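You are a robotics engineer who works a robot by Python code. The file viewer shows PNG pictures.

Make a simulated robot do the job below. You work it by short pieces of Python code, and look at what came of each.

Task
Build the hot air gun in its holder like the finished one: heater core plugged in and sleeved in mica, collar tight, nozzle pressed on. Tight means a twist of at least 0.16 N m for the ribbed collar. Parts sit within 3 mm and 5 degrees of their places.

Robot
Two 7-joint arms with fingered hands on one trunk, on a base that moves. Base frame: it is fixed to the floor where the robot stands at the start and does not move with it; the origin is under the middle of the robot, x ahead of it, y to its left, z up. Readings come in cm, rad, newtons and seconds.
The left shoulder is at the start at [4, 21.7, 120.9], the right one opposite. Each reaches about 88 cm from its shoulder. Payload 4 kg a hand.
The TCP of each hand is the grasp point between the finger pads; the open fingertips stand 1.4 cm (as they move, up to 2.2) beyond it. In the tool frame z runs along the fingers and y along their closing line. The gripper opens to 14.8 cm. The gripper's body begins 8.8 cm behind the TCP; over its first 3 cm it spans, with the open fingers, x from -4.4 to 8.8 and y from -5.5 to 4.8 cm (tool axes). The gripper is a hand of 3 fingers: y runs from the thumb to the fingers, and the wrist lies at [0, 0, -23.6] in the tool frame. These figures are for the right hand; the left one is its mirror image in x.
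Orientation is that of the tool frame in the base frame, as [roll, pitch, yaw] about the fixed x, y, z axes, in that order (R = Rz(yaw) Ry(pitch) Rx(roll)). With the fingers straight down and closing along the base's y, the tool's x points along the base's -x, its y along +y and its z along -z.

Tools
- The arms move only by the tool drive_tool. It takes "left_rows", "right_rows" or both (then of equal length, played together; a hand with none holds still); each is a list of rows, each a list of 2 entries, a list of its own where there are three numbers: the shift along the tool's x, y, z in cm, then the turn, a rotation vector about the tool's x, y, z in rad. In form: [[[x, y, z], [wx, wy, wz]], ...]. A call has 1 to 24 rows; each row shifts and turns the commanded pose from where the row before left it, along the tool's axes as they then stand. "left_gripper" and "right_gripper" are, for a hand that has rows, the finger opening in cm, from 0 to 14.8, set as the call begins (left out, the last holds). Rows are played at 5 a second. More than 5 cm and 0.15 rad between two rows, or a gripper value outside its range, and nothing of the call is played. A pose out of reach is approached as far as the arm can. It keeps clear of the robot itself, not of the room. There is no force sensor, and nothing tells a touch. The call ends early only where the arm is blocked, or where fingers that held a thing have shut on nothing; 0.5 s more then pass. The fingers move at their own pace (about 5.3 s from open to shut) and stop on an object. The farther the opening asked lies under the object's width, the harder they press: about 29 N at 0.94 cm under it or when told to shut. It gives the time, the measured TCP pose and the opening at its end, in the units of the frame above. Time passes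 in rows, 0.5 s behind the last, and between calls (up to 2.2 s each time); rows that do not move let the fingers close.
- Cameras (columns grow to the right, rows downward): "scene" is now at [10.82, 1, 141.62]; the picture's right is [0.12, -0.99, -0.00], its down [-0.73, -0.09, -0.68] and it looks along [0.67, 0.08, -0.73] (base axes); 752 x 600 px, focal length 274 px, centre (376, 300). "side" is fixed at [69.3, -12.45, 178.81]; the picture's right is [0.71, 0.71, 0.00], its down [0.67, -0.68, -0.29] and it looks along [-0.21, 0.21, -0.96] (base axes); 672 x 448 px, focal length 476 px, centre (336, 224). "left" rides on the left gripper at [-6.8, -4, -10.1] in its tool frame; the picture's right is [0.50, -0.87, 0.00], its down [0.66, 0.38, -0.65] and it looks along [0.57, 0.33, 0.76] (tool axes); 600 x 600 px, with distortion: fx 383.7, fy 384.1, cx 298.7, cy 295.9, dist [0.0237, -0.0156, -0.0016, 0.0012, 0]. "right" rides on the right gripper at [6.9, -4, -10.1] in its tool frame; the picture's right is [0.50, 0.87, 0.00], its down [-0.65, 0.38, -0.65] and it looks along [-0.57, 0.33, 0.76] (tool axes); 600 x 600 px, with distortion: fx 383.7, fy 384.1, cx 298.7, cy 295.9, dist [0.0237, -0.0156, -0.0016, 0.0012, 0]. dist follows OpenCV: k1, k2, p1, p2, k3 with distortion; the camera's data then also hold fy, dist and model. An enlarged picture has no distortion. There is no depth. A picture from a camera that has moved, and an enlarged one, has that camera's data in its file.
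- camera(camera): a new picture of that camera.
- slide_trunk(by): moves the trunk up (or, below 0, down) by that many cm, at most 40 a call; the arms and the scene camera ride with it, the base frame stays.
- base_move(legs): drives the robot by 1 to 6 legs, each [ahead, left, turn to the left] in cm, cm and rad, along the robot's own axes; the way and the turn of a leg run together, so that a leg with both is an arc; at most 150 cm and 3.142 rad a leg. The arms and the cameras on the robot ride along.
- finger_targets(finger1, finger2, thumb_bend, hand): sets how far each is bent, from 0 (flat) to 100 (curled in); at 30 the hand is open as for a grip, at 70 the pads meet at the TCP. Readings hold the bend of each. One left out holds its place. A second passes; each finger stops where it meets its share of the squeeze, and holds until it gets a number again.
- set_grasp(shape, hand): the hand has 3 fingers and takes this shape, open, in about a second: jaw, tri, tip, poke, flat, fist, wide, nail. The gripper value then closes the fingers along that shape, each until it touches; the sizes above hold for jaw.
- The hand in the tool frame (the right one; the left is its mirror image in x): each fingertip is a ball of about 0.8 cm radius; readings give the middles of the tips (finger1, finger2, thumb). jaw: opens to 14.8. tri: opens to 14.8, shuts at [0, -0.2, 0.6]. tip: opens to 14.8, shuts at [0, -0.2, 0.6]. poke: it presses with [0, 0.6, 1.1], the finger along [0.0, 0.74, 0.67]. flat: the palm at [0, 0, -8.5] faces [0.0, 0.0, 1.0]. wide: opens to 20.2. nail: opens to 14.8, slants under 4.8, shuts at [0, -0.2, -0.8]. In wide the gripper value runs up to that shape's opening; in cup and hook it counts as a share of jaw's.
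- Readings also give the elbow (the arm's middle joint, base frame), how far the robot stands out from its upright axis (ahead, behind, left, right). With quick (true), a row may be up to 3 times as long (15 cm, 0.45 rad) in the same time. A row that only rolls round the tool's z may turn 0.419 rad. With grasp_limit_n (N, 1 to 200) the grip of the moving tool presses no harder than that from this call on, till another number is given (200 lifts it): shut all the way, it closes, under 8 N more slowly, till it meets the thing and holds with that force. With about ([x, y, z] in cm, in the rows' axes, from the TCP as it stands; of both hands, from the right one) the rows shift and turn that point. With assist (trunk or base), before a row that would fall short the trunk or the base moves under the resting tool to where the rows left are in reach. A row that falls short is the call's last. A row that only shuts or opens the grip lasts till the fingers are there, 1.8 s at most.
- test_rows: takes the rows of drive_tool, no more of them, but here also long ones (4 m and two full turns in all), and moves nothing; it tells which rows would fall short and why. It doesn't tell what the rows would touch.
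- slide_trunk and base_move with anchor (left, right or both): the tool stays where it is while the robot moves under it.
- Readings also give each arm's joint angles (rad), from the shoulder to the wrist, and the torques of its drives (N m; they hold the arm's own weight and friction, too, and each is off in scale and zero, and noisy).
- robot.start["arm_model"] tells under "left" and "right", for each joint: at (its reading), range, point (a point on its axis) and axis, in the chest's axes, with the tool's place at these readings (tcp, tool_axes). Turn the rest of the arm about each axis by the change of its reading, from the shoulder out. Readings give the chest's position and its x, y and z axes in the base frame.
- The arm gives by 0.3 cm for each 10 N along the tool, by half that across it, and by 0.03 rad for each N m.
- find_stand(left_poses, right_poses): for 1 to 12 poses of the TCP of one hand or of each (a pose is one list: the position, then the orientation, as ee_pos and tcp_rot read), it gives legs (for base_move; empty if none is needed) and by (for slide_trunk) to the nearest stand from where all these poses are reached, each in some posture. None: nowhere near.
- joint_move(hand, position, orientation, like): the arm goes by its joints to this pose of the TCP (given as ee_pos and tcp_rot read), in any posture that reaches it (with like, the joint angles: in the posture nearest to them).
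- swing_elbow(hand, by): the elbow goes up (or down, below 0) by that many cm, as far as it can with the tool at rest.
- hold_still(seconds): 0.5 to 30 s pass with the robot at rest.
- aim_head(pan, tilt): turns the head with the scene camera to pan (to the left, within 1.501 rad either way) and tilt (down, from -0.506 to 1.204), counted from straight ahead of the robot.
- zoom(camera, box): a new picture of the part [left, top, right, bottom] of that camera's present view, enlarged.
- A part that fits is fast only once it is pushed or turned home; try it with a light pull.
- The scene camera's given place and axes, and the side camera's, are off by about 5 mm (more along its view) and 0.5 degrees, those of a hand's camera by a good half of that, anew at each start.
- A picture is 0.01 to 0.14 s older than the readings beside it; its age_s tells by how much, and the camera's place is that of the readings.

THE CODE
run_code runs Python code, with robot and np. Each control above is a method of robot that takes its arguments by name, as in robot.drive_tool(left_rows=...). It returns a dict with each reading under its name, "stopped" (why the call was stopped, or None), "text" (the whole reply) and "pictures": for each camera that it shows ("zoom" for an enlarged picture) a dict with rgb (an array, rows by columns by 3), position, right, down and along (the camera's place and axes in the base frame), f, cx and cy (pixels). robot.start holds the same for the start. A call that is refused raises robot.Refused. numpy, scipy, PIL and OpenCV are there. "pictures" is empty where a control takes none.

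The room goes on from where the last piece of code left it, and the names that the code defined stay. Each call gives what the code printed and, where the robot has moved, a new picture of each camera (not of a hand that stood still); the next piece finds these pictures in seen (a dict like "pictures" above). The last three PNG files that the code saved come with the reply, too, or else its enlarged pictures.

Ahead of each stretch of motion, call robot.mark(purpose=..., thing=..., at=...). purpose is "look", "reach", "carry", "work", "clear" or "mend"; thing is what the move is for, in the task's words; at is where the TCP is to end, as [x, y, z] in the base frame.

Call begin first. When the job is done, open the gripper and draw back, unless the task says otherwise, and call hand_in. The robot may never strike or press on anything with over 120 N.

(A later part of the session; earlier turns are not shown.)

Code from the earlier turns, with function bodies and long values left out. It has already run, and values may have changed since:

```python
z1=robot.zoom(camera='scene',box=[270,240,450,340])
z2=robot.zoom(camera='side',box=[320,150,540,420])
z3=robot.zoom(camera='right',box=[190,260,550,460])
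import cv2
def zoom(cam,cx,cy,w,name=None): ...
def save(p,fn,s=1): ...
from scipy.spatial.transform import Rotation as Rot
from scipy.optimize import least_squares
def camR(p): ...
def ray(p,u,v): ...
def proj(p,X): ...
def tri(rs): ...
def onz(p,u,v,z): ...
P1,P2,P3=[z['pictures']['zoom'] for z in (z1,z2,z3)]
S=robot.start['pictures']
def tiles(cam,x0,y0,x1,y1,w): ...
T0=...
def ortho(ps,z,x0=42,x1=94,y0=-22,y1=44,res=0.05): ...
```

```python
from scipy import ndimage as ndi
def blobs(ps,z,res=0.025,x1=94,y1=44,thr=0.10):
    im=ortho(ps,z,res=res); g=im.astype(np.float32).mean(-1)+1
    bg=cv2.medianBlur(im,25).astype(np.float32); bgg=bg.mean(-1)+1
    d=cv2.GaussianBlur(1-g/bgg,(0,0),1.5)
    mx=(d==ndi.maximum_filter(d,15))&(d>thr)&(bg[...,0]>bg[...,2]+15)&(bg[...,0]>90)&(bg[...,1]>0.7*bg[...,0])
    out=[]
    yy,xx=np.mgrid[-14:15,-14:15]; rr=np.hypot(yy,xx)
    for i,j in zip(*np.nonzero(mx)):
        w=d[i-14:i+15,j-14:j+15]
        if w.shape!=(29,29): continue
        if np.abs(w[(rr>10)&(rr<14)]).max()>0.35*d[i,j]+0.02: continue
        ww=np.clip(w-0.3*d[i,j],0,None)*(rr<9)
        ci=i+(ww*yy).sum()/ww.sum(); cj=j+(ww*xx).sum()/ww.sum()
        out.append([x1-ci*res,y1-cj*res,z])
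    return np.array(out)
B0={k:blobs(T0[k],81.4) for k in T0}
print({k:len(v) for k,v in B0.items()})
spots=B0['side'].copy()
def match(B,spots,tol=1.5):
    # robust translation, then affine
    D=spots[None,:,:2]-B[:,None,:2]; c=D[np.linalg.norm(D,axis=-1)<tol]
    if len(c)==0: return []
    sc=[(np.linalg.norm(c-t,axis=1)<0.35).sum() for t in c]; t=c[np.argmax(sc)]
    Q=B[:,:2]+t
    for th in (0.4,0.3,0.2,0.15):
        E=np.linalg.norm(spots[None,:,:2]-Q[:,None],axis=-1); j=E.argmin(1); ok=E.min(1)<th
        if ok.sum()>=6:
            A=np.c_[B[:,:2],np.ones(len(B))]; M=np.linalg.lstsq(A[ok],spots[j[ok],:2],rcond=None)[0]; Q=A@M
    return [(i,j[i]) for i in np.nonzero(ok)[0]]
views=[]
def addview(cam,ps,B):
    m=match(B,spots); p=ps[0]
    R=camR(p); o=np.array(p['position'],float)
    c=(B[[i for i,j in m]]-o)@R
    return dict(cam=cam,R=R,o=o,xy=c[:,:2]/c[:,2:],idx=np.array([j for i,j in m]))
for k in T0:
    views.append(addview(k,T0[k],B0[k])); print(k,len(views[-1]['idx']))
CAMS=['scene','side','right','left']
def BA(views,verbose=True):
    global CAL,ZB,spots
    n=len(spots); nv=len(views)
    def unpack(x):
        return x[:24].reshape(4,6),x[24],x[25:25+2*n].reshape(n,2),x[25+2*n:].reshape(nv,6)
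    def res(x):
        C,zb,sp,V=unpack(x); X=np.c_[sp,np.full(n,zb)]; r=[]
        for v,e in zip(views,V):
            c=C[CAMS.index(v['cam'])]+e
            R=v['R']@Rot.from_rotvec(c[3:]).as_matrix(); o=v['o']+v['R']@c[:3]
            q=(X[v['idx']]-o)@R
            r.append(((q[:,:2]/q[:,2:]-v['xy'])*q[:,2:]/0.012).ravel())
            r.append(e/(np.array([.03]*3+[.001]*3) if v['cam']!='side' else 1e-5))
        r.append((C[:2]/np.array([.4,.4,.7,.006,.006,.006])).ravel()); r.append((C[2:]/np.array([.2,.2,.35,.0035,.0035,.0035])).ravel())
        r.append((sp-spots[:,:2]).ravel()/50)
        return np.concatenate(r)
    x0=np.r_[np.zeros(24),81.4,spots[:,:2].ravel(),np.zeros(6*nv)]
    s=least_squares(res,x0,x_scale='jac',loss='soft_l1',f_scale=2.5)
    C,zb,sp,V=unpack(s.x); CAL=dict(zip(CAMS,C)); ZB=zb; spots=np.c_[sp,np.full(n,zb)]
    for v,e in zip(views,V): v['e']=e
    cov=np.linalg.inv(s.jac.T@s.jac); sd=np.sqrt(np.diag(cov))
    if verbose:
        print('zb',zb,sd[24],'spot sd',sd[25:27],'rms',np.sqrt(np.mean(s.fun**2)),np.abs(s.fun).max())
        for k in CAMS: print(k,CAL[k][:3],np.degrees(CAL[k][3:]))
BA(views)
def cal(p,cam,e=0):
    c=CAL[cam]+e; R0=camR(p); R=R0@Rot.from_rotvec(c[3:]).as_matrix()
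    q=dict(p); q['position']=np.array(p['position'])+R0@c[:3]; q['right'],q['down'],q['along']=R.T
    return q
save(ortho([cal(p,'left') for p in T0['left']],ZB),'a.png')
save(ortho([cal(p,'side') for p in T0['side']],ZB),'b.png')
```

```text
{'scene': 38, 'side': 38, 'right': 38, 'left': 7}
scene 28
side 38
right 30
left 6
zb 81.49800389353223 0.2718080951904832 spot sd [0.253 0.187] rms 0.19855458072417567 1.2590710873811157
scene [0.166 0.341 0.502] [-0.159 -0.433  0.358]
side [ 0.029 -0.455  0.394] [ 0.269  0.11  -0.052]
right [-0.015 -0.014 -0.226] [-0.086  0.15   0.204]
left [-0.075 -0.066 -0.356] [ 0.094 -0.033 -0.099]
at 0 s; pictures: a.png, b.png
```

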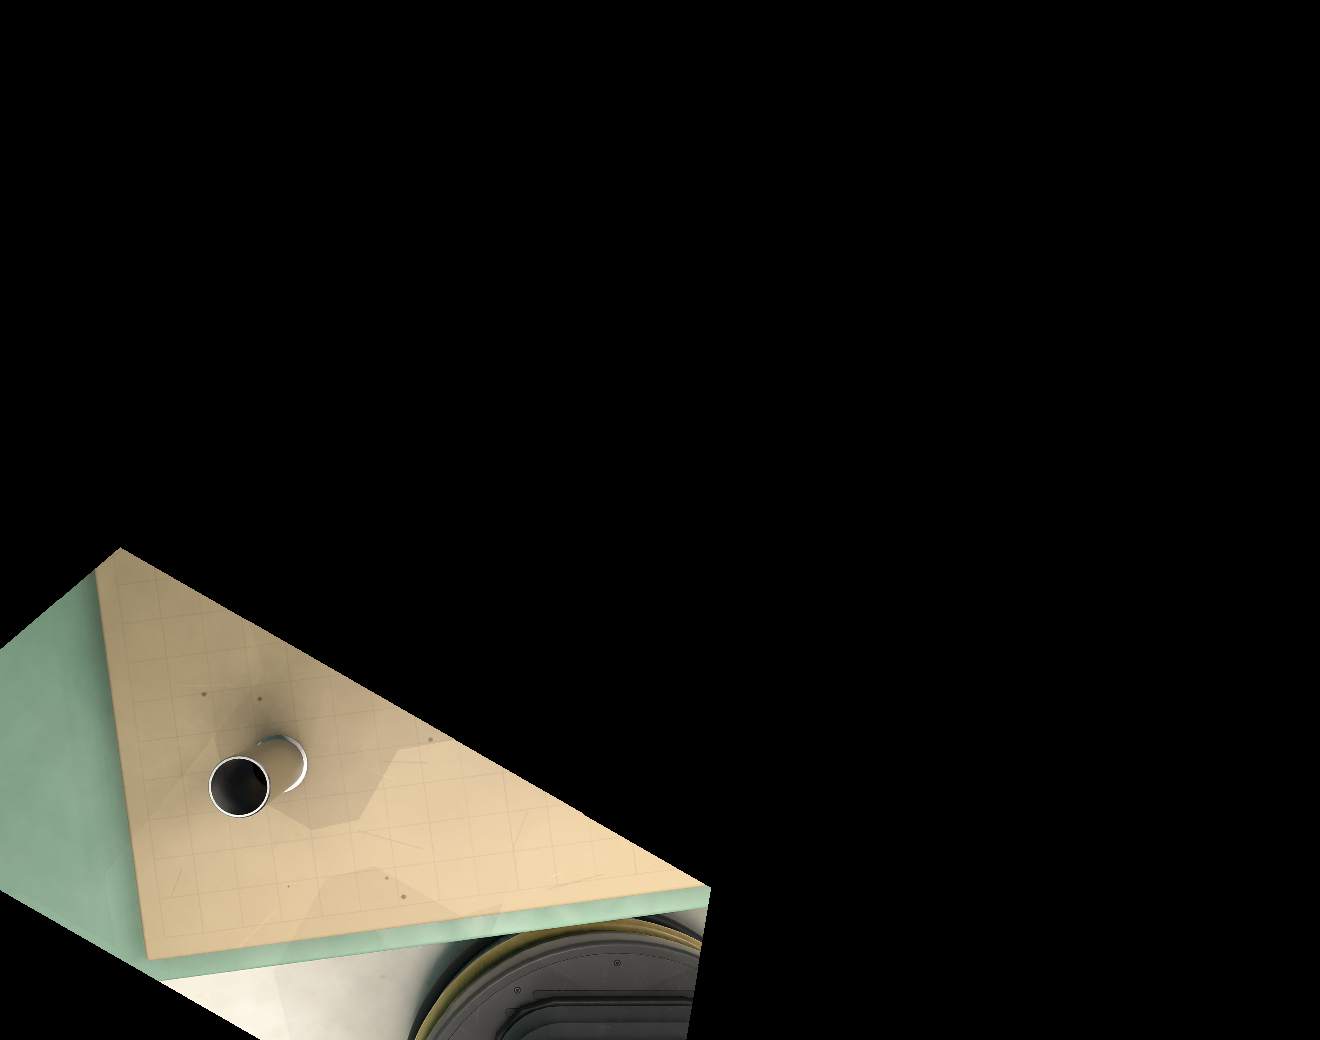

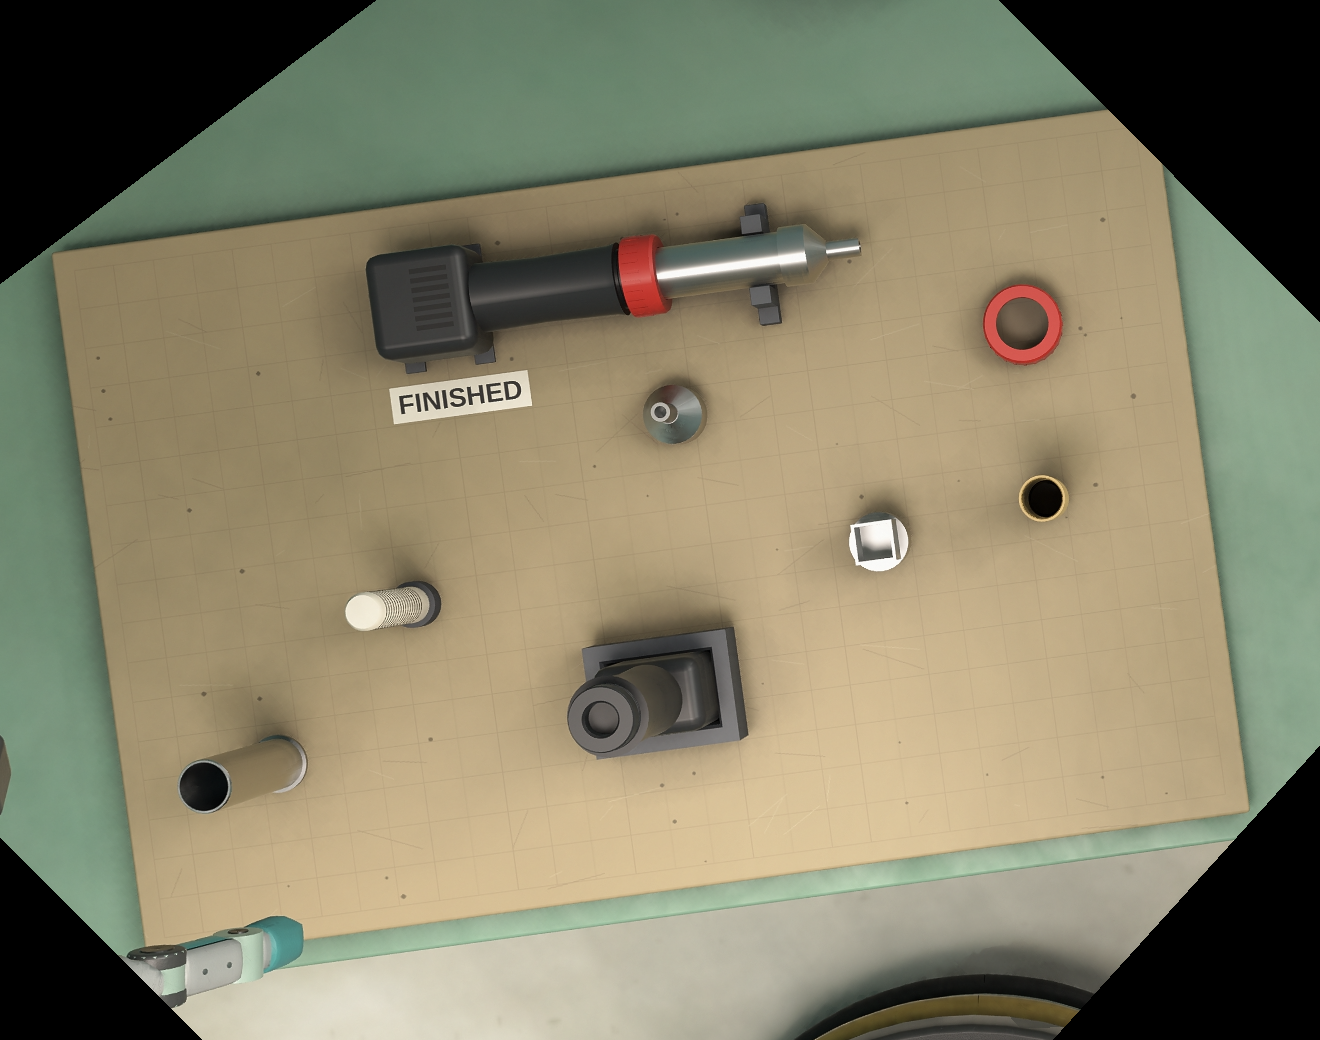

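```python
def now(cam):
    return robot.camera(camera=cam)['pictures'][cam]
def look(cam,X,size,e=0,minw=None):
    p=cal(now(cam),cam,e); X=np.array(X,float)
    uv=proj(p,X); d=(X-p['position'])@p['along']
    W,H={'scene':(752,600),'side':(672,448),'left':(600,600),'right':(600,600)}[cam]
    w=size*p['f']/d*W/H; h=w*H/W
    w=min(w,W);h=min(h,H)
    cx=np.clip(uv[0],w/2,W-w/2); cy=np.clip(uv[1],h/2,H-h/2)
    raw=zoom(cam,float(cx),float(cy),float(w)); q=cal(raw,cam,e); q['raw']=raw; q['cam']=cam
    return q
E0={v['cam']:v['e'] for v in views}
Q1,Q2,Q3=cal(P1,'scene',E0['scene']),cal(P2,'side'),cal(P3,'right',E0['right'])
G={}
G['body']=tri([ray(Q1,386,260),ray(Q2,262,155),ray(Q3,395,355)])
G['core']=tri([ray(Q1,213,266),ray(Q2,355,120),ray(Q3,456,365)])
G['mica']=tri([ray(Q1,686,256),ray(Q2,203,346),ray(Q3,82,269)])
G['collar']=tri([ray(Q1,659,222),ray(Q2,262,395),ray(Q3,60,290)])
G['nozzle']=tri([ray(Q1,425,224),ray(Q2,337,257),ray(Q3,259,345)])
G['tube']=tri([ray(Q1,68,337),ray(Q2,344,35),ray(cal(S['left'],'left'),239,101)])
print(G)
L0={}
for k,(X,_) in G.items():
    c=X.copy(); 
    sz={'body':7,'core':9,'mica':8,'collar':6,'nozzle':6,'tube':10}[k]
    c[2]=X[2]-1 if k=='body' else (X[2]+ZB)/2
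    L0[k]=[look(cam,c,sz,E0[cam]) for cam in ['scene','side','left' if k=='tube' else 'right']]
def row(ps,h=600):
    return np.hstack([cv2.resize(p['rgb'] if isinstance(p,dict) else p,None,fx=h/(p['rgb'] if isinstance(p,dict) else p).shape[0],fy=h/(p['rgb'] if isinstance(p,dict) else p).shape[0],interpolation=cv2.INTER_CUBIC) for p in ps])
save(np.vstack([row(L0['body'],500),row(L0['core'],500)]),'a.png')
save(np.vstack([row(L0['mica'],500),row(L0['tube'],500)]),'b.png')
save(np.vstack([row(L0['collar'],500),row(L0['nozzle'],500)]),'c.png')
```

```text
{'body': (array([59.518, 10.464, 94.52 ]), [0.02, 0.024, 0.031]), 'core': (array([63.8  , 23.026, 88.62 ]), [0.04, 0.018, 0.042]), 'mica': (array([69.12 , -8.328, 87.802]), [0.041, 0.017, 0.04]), 'collar': (array([77.683, -7.196, 83.071]), [0.09, 0.049, 0.091]), 'nozzle': (array([73.209, 10.115, 85.29 ]), [0.023, 0.045, 0.065]), 'tube': (array([55.823, 30.022, 89.473]), [0.034, 0.131, 0.126])}
at 0 s; pictures: a.png, b.png, c.png
```

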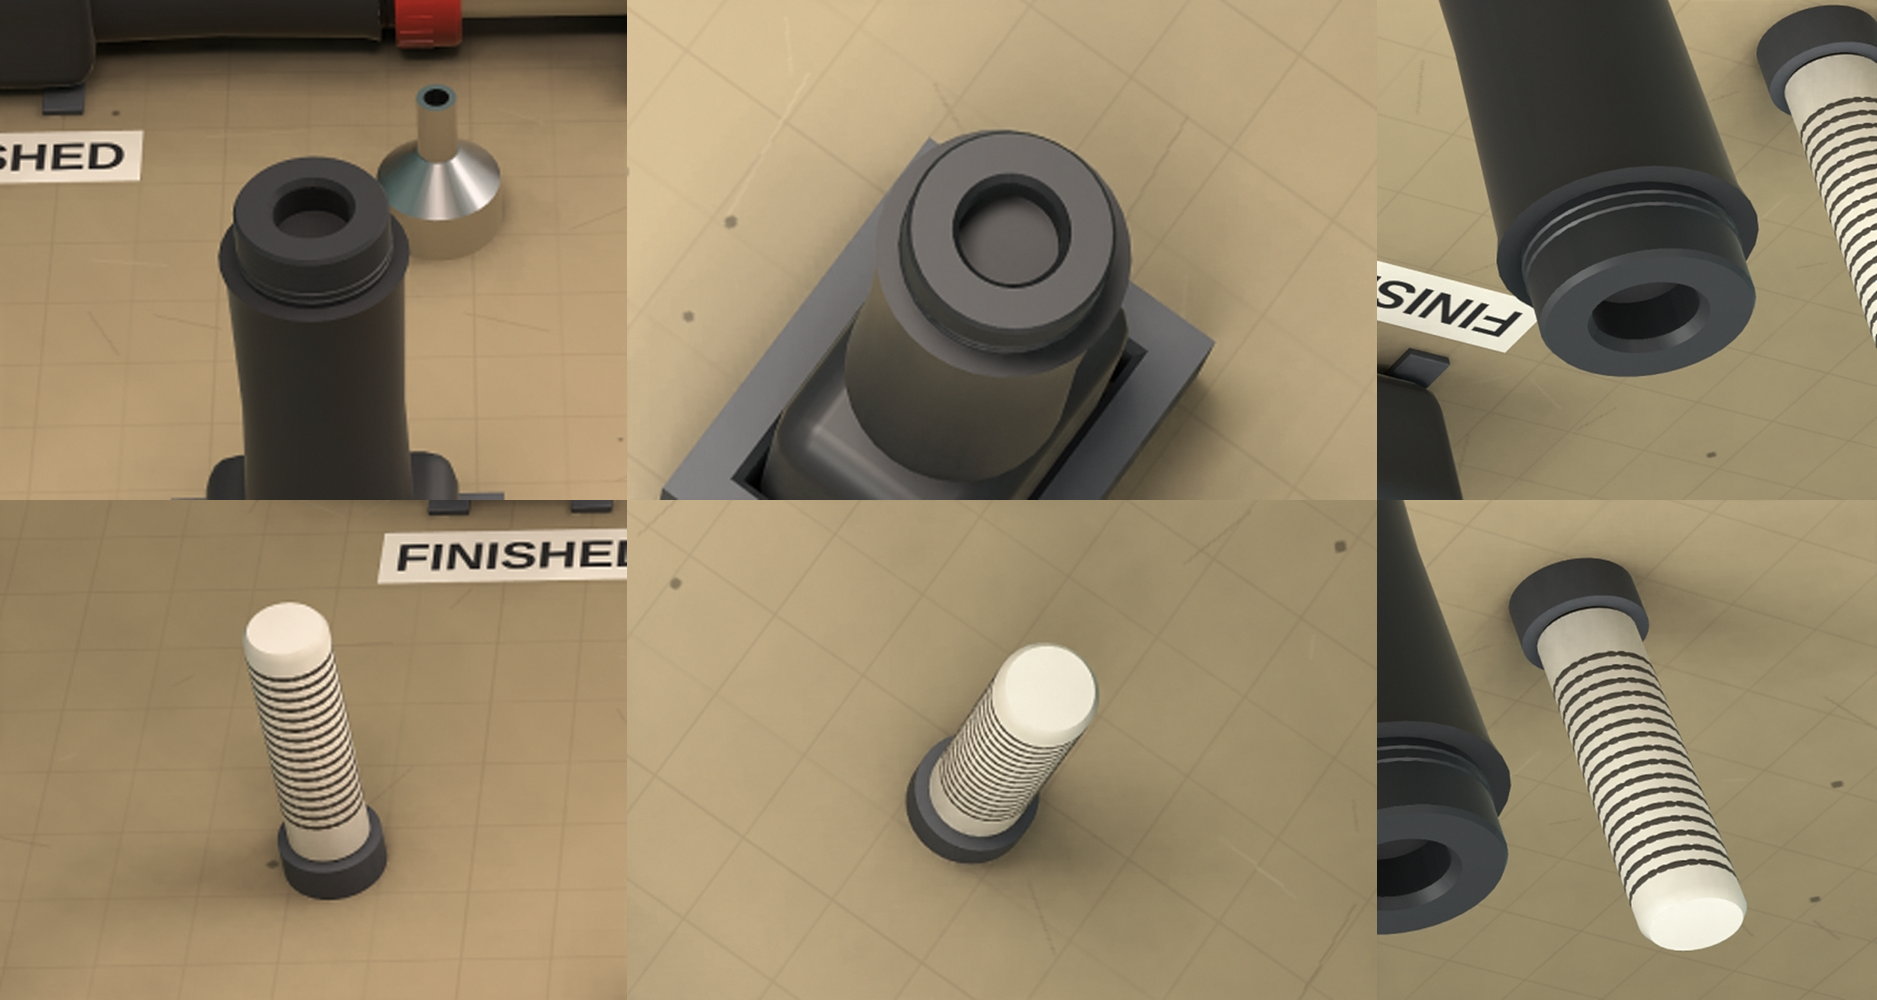

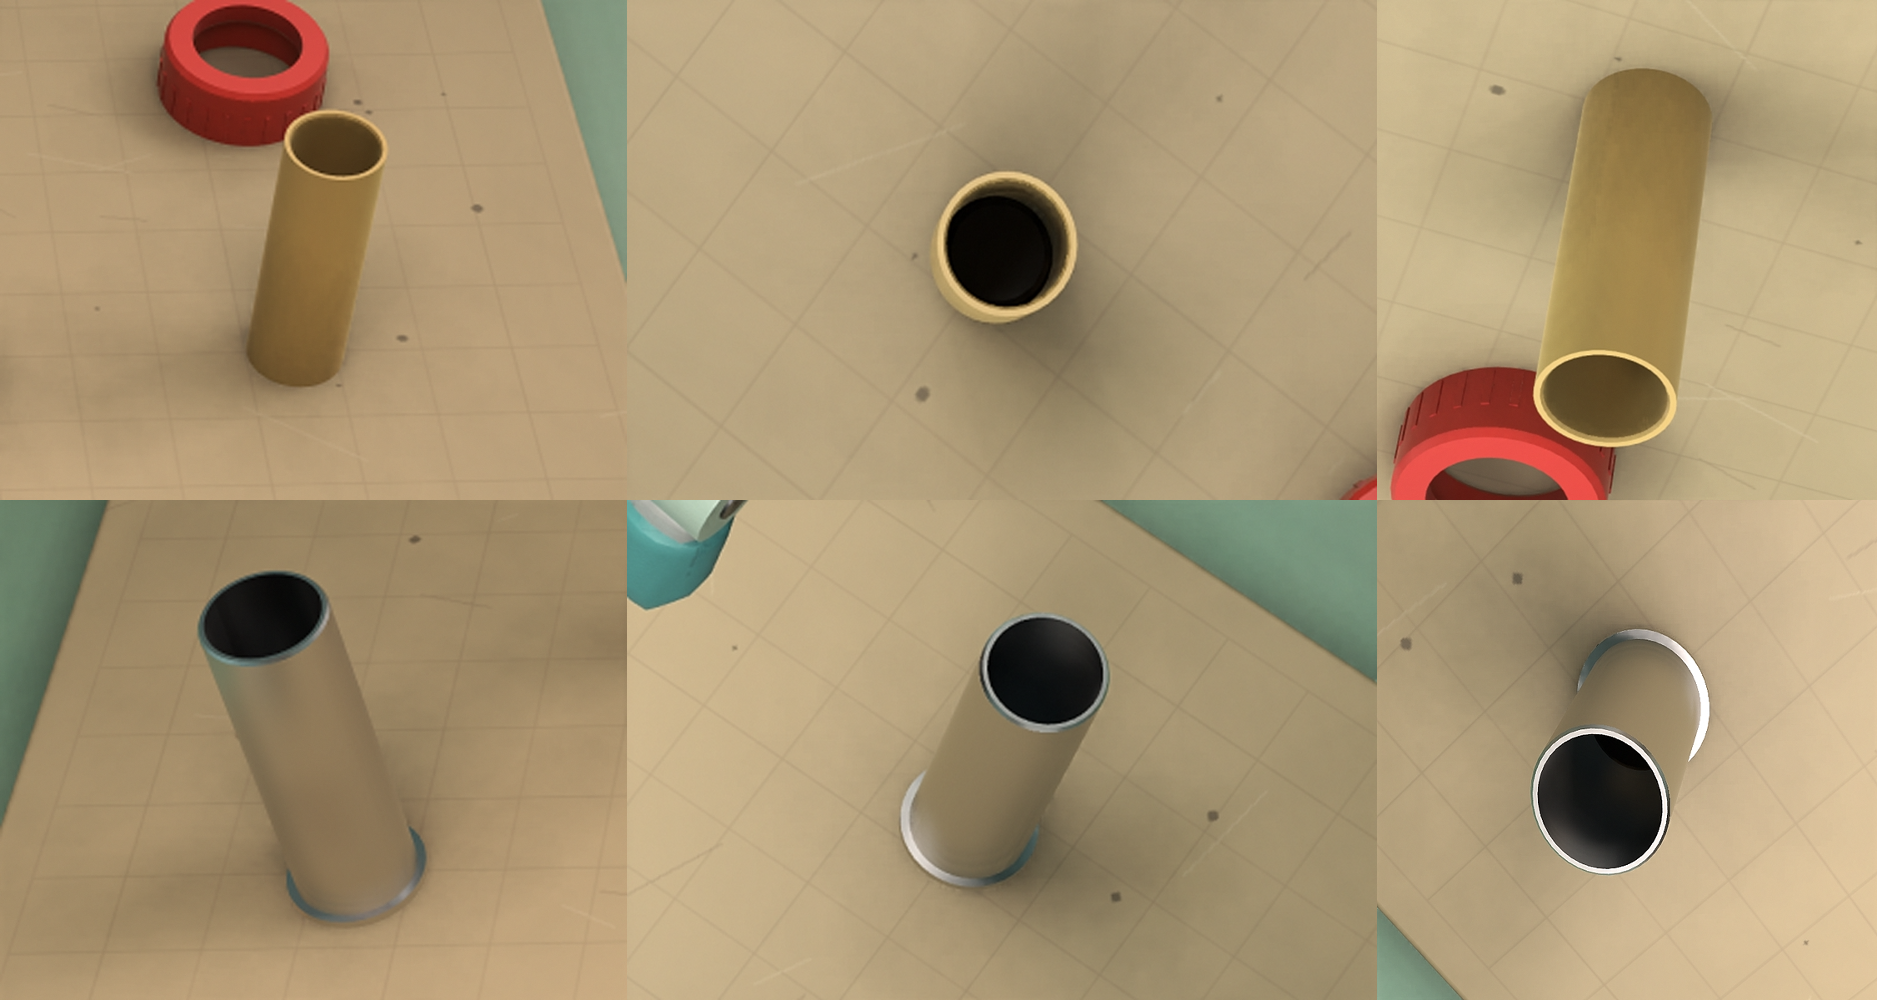

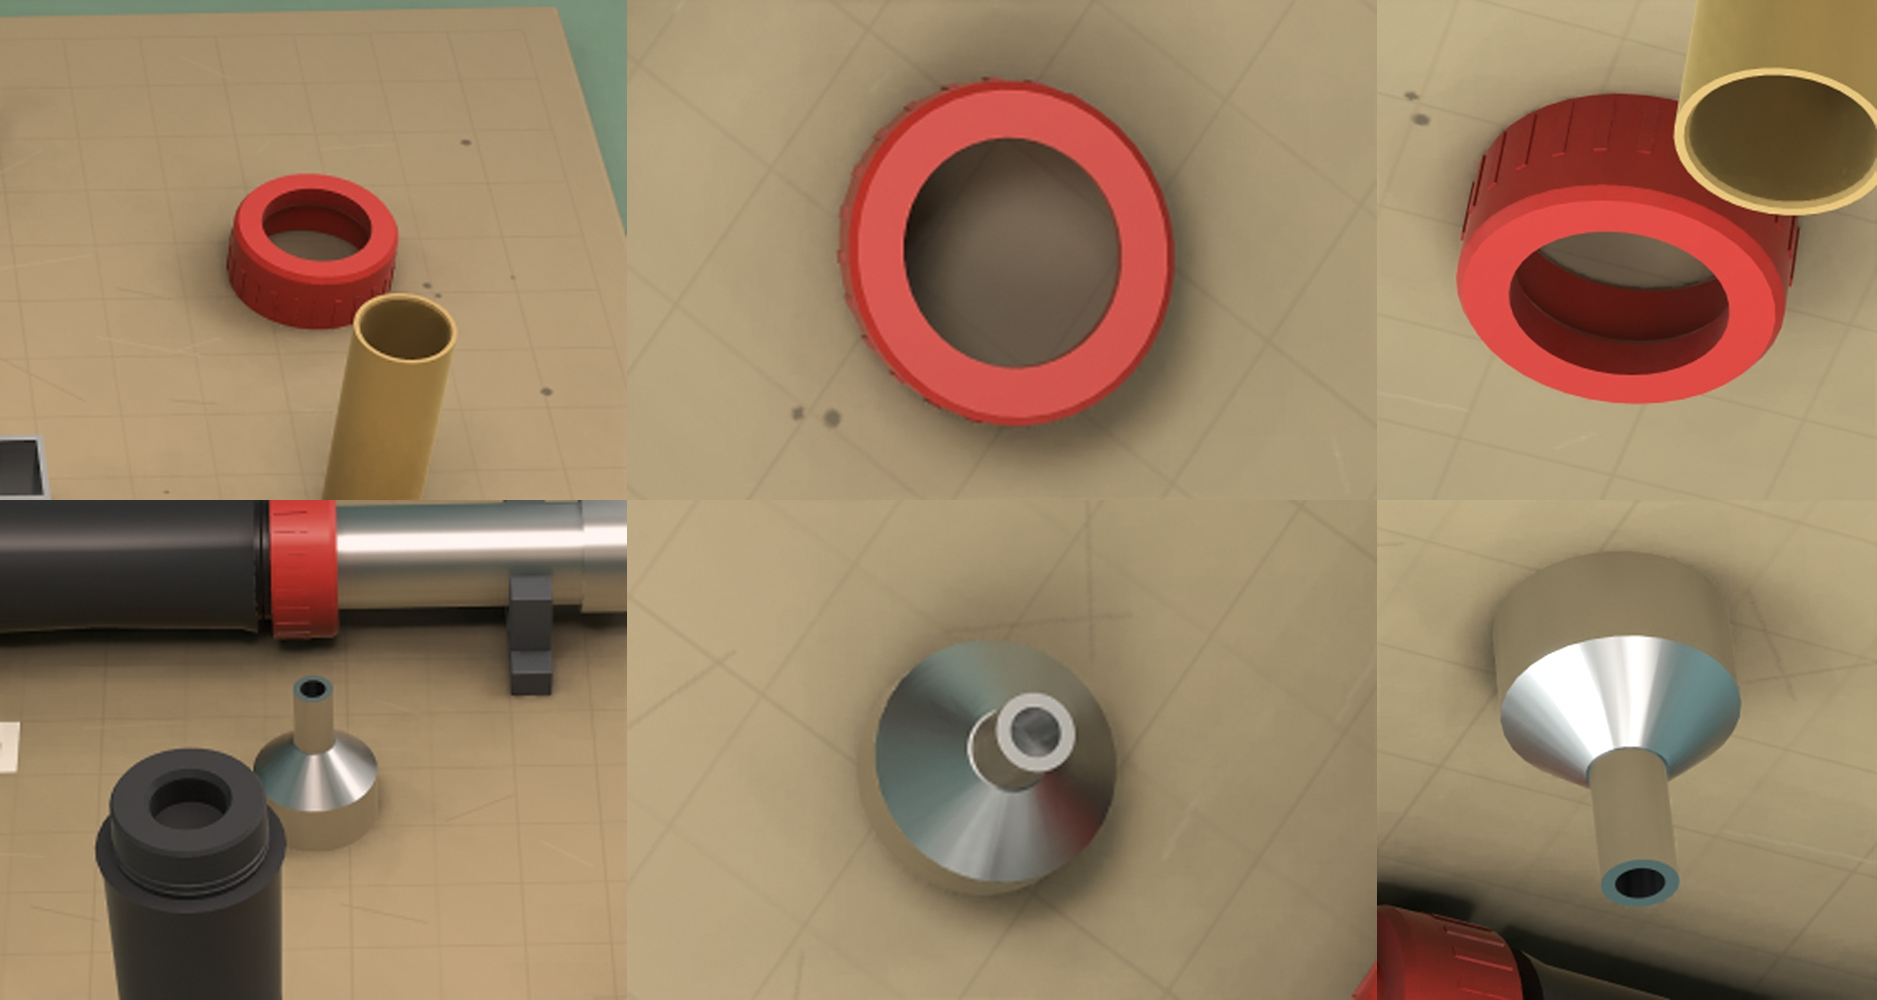

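```python
from scipy.optimize import minimize
def circ(c,r,n=90,ax=None,a0=0,a1=2*np.pi):
    t=np.linspace(a0,a1,n,endpoint=False)
    if ax is None: u,v=np.array([1.,0,0]),np.array([0,1.,0])
    else:
        ax=np.array(ax,float);ax/=np.linalg.norm(ax); u=np.array([1.,0,0])-ax*ax[0]; u/=np.linalg.norm(u); v=np.cross(ax,u)
    return np.array(c,float)+r*(np.cos(t)[:,None]*u+np.sin(t)[:,None]*v)
def samp(im,uv):
    uv=uv.astype(np.float32)
    if uv.ndim==2: return cv2.remap(im,uv[None,:,0],uv[None,:,1],cv2.INTER_LINEAR)[0]
    return cv2.remap(im,uv[...,0],uv[...,1],cv2.INTER_LINEAR)
def smooth(p):
    if 'sm' not in p: p['sm']=cv2.GaussianBlur(np.sqrt(p['rgb'].astype(np.float32)),(0,0),1.2)
    return p['sm']
def sampf(im,uv):
    return np.stack([ndi.map_coordinates(im[...,k],[uv[...,1],uv[...,0]],order=1,mode='nearest') for k in range(3)],-1)
def cscore(ps,c,r,dr=0.02,ax=None):
    s=0
    for p in ps:
        a=sampf(smooth(p),proj(p,circ(c,r+dr,ax=ax))); b=sampf(smooth(p),proj(p,circ(c,r-dr,ax=ax)))
        s+=np.sqrt(np.linalg.norm(a-b,axis=-1)+0.02).mean()
    return s/len(ps)
def fitc(ps,c,r,fixz=False,fixr=False,rng=0.1,n=25,ax=None):
    best=None; rs=np.random.RandomState(0)
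    x0=np.r_[c,r]; free=np.array([1,1,not fixz,not fixr],bool)
    def f(y):
        x=x0.copy(); x[free]=y; return -cscore(ps,x[:3],x[3],ax=ax)
    cands=[x0[free]]+[x0[free]+rs.uniform(-1,1,free.sum())*np.array([rng,rng,rng,0.03])[free] for _ in range(n*6)]
    cands.sort(key=f)
    for y in cands[:3]:
        s=minimize(f,y,method='Nelder-Mead',options=dict(initial_simplex=np.vstack([y,y+0.02*np.eye(len(y))]),xatol=1e-3,fatol=1e-4))
        if best is None or s.fun<best.fun: best=s
    x=x0.copy(); x[free]=best.x
    return x,round(-best.fun,3)
def draw(p,curves,s=1.5,col=(0,255,0)):
    im=cv2.resize(p['rgb'],None,fx=s,fy=s,interpolation=cv2.INTER_CUBIC)
    for C in curves:
        uv=(proj(p,np.atleast_2d(C))+0.5)*s-0.5
        for u in uv: 
            if np.all(np.abs(u)<1e4): cv2.circle(im,(int(u[0]*16),int(u[1]*16)),16 if len(uv)>3 else 48,col,-1,cv2.LINE_AA,4)
    return im
F={}
F['body_o']=fitc(L0['body'],G['body'][0],1.45)
F['body_i']=fitc(L0['body'],G['body'][0],0.83)
F['core']=fitc(L0['core'],G['core'][0],0.72)
F['mica_o']=fitc(L0['mica'],G['mica'][0],1.08)
F['mica_i']=fitc(L0['mica'],G['mica'][0],0.98)
F['tube_i']=fitc(L0['tube'],G['tube'][0],1.1)
F['collar_i']=fitc(L0['collar'],G['collar'][0],1.28)
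F['nozzle_t']=fitc(L0['nozzle'],G['nozzle'][0],0.3)
F['nozzle_s']=fitc(L0['nozzle'],G['nozzle'][0]-[0,0,2.45],1.45,rng=0.2)
for k,v in F.items(): print(k,v,'h',round(v[0][2]-ZB,2))
```

```text
body_o (array([59.48 , 10.444, 94.584,  1.455]), np.float64(1.259)) h 13.09
body_i (array([59.523, 10.472, 94.628,  0.82 ]), np.float64(1.435)) h 13.13
core (array([63.835, 23.109, 88.656,  0.783]), np.float64(1.242)) h 7.16
mica_o (array([69.167, -8.296, 87.844,  1.021]), np.float64(1.763)) h 6.35
mica_i (array([69.09 , -8.334, 87.814,  0.939]), np.float64(2.08)) h 6.32
tube_i (array([55.867, 30.087, 89.418,  1.117]), np.float64(2.699)) h 7.92
collar_i (array([77.719, -7.164, 83.079,  1.295]), np.float64(1.899)) h 1.58
nozzle_t (array([73.257, 10.117, 85.27 ,  0.289]), np.float64(2.239)) h 3.77
nozzle_s (array([73.258, 10.113, 82.78 ,  1.45 ]), np.float64(1.234)) h 1.28
at 0 s; pictures: none, as the robot has not moved
```

```python
POS={'body':[59.52,10.47],'core':[63.82,23.07],'mica':[69.10,-8.33],'tube':[55.867,30.087],'collar':[77.719,-7.164],'nozzle':[73.257,10.115]}
MOD={'body':[(13.1,1.45),(13.1,.82),(12.9,.68),(12.1,.68),(11.6,1.8)],
 'core':[(7.15,.72),(6.9,.85),(1.0,.85),(1.0,1.1),(0,1.1)],
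 'mica':[(6.32,1.05),(6.32,.94),(0,1.05)],
 'tube':[(7.92,1.12),(7.8,1.25),(0.1,1.43),(0,1.43),(0.25,1.25)],
 'collar':[(1.58,1.295),(1.58,1.83),(1.45,1.95),(0,1.95),(0.9,1.295),(0,1.55)],
 'nozzle':[(3.77,.45),(2.2,.45),(1.28,1.45),(0,1.45)]}
def model(k,xy=None,z0=None,n=60):
    xy=POS[k] if xy is None else xy; z0=ZB if z0 is None else z0
    return [circ([xy[0],xy[1],z0+h],r,n) for h,r in MOD[k]]
R_=lambda k:row([draw(p,model(k),1) for p in L0[k]],500)
save(np.vstack([R_('body'),R_('core'),R_('mica')]),'a.png')
save(np.vstack([R_('tube'),R_('collar'),R_('nozzle')]),'b.png')
a=tri([ray(Q1,558,181),ray(Q2,335,366),ray(Q3,124,348)]);print(a)
im=ortho([cal(p,'side') for p in T0['side']],a[0][2],x0=74,x1=85,y0=0,y1=27,res=0.02)
im2=ortho([cal(p,'scene',E0['scene']) for p in T0['scene']],a[0][2],x0=74,x1=85,y0=0,y1=27,res=0.02)
M=cv2.getRotationMatrix2D((675,275),-7.7,1)
save(np.vstack([cv2.warpAffine(i,M,(1350,550)) for i in (im,im2)]),'c.png')
```

```text
(array([81.373,  0.846, 83.657]), [0.219, 0.116, 0.116])
at 0 s; pictures: a.png, b.png, c.png
```

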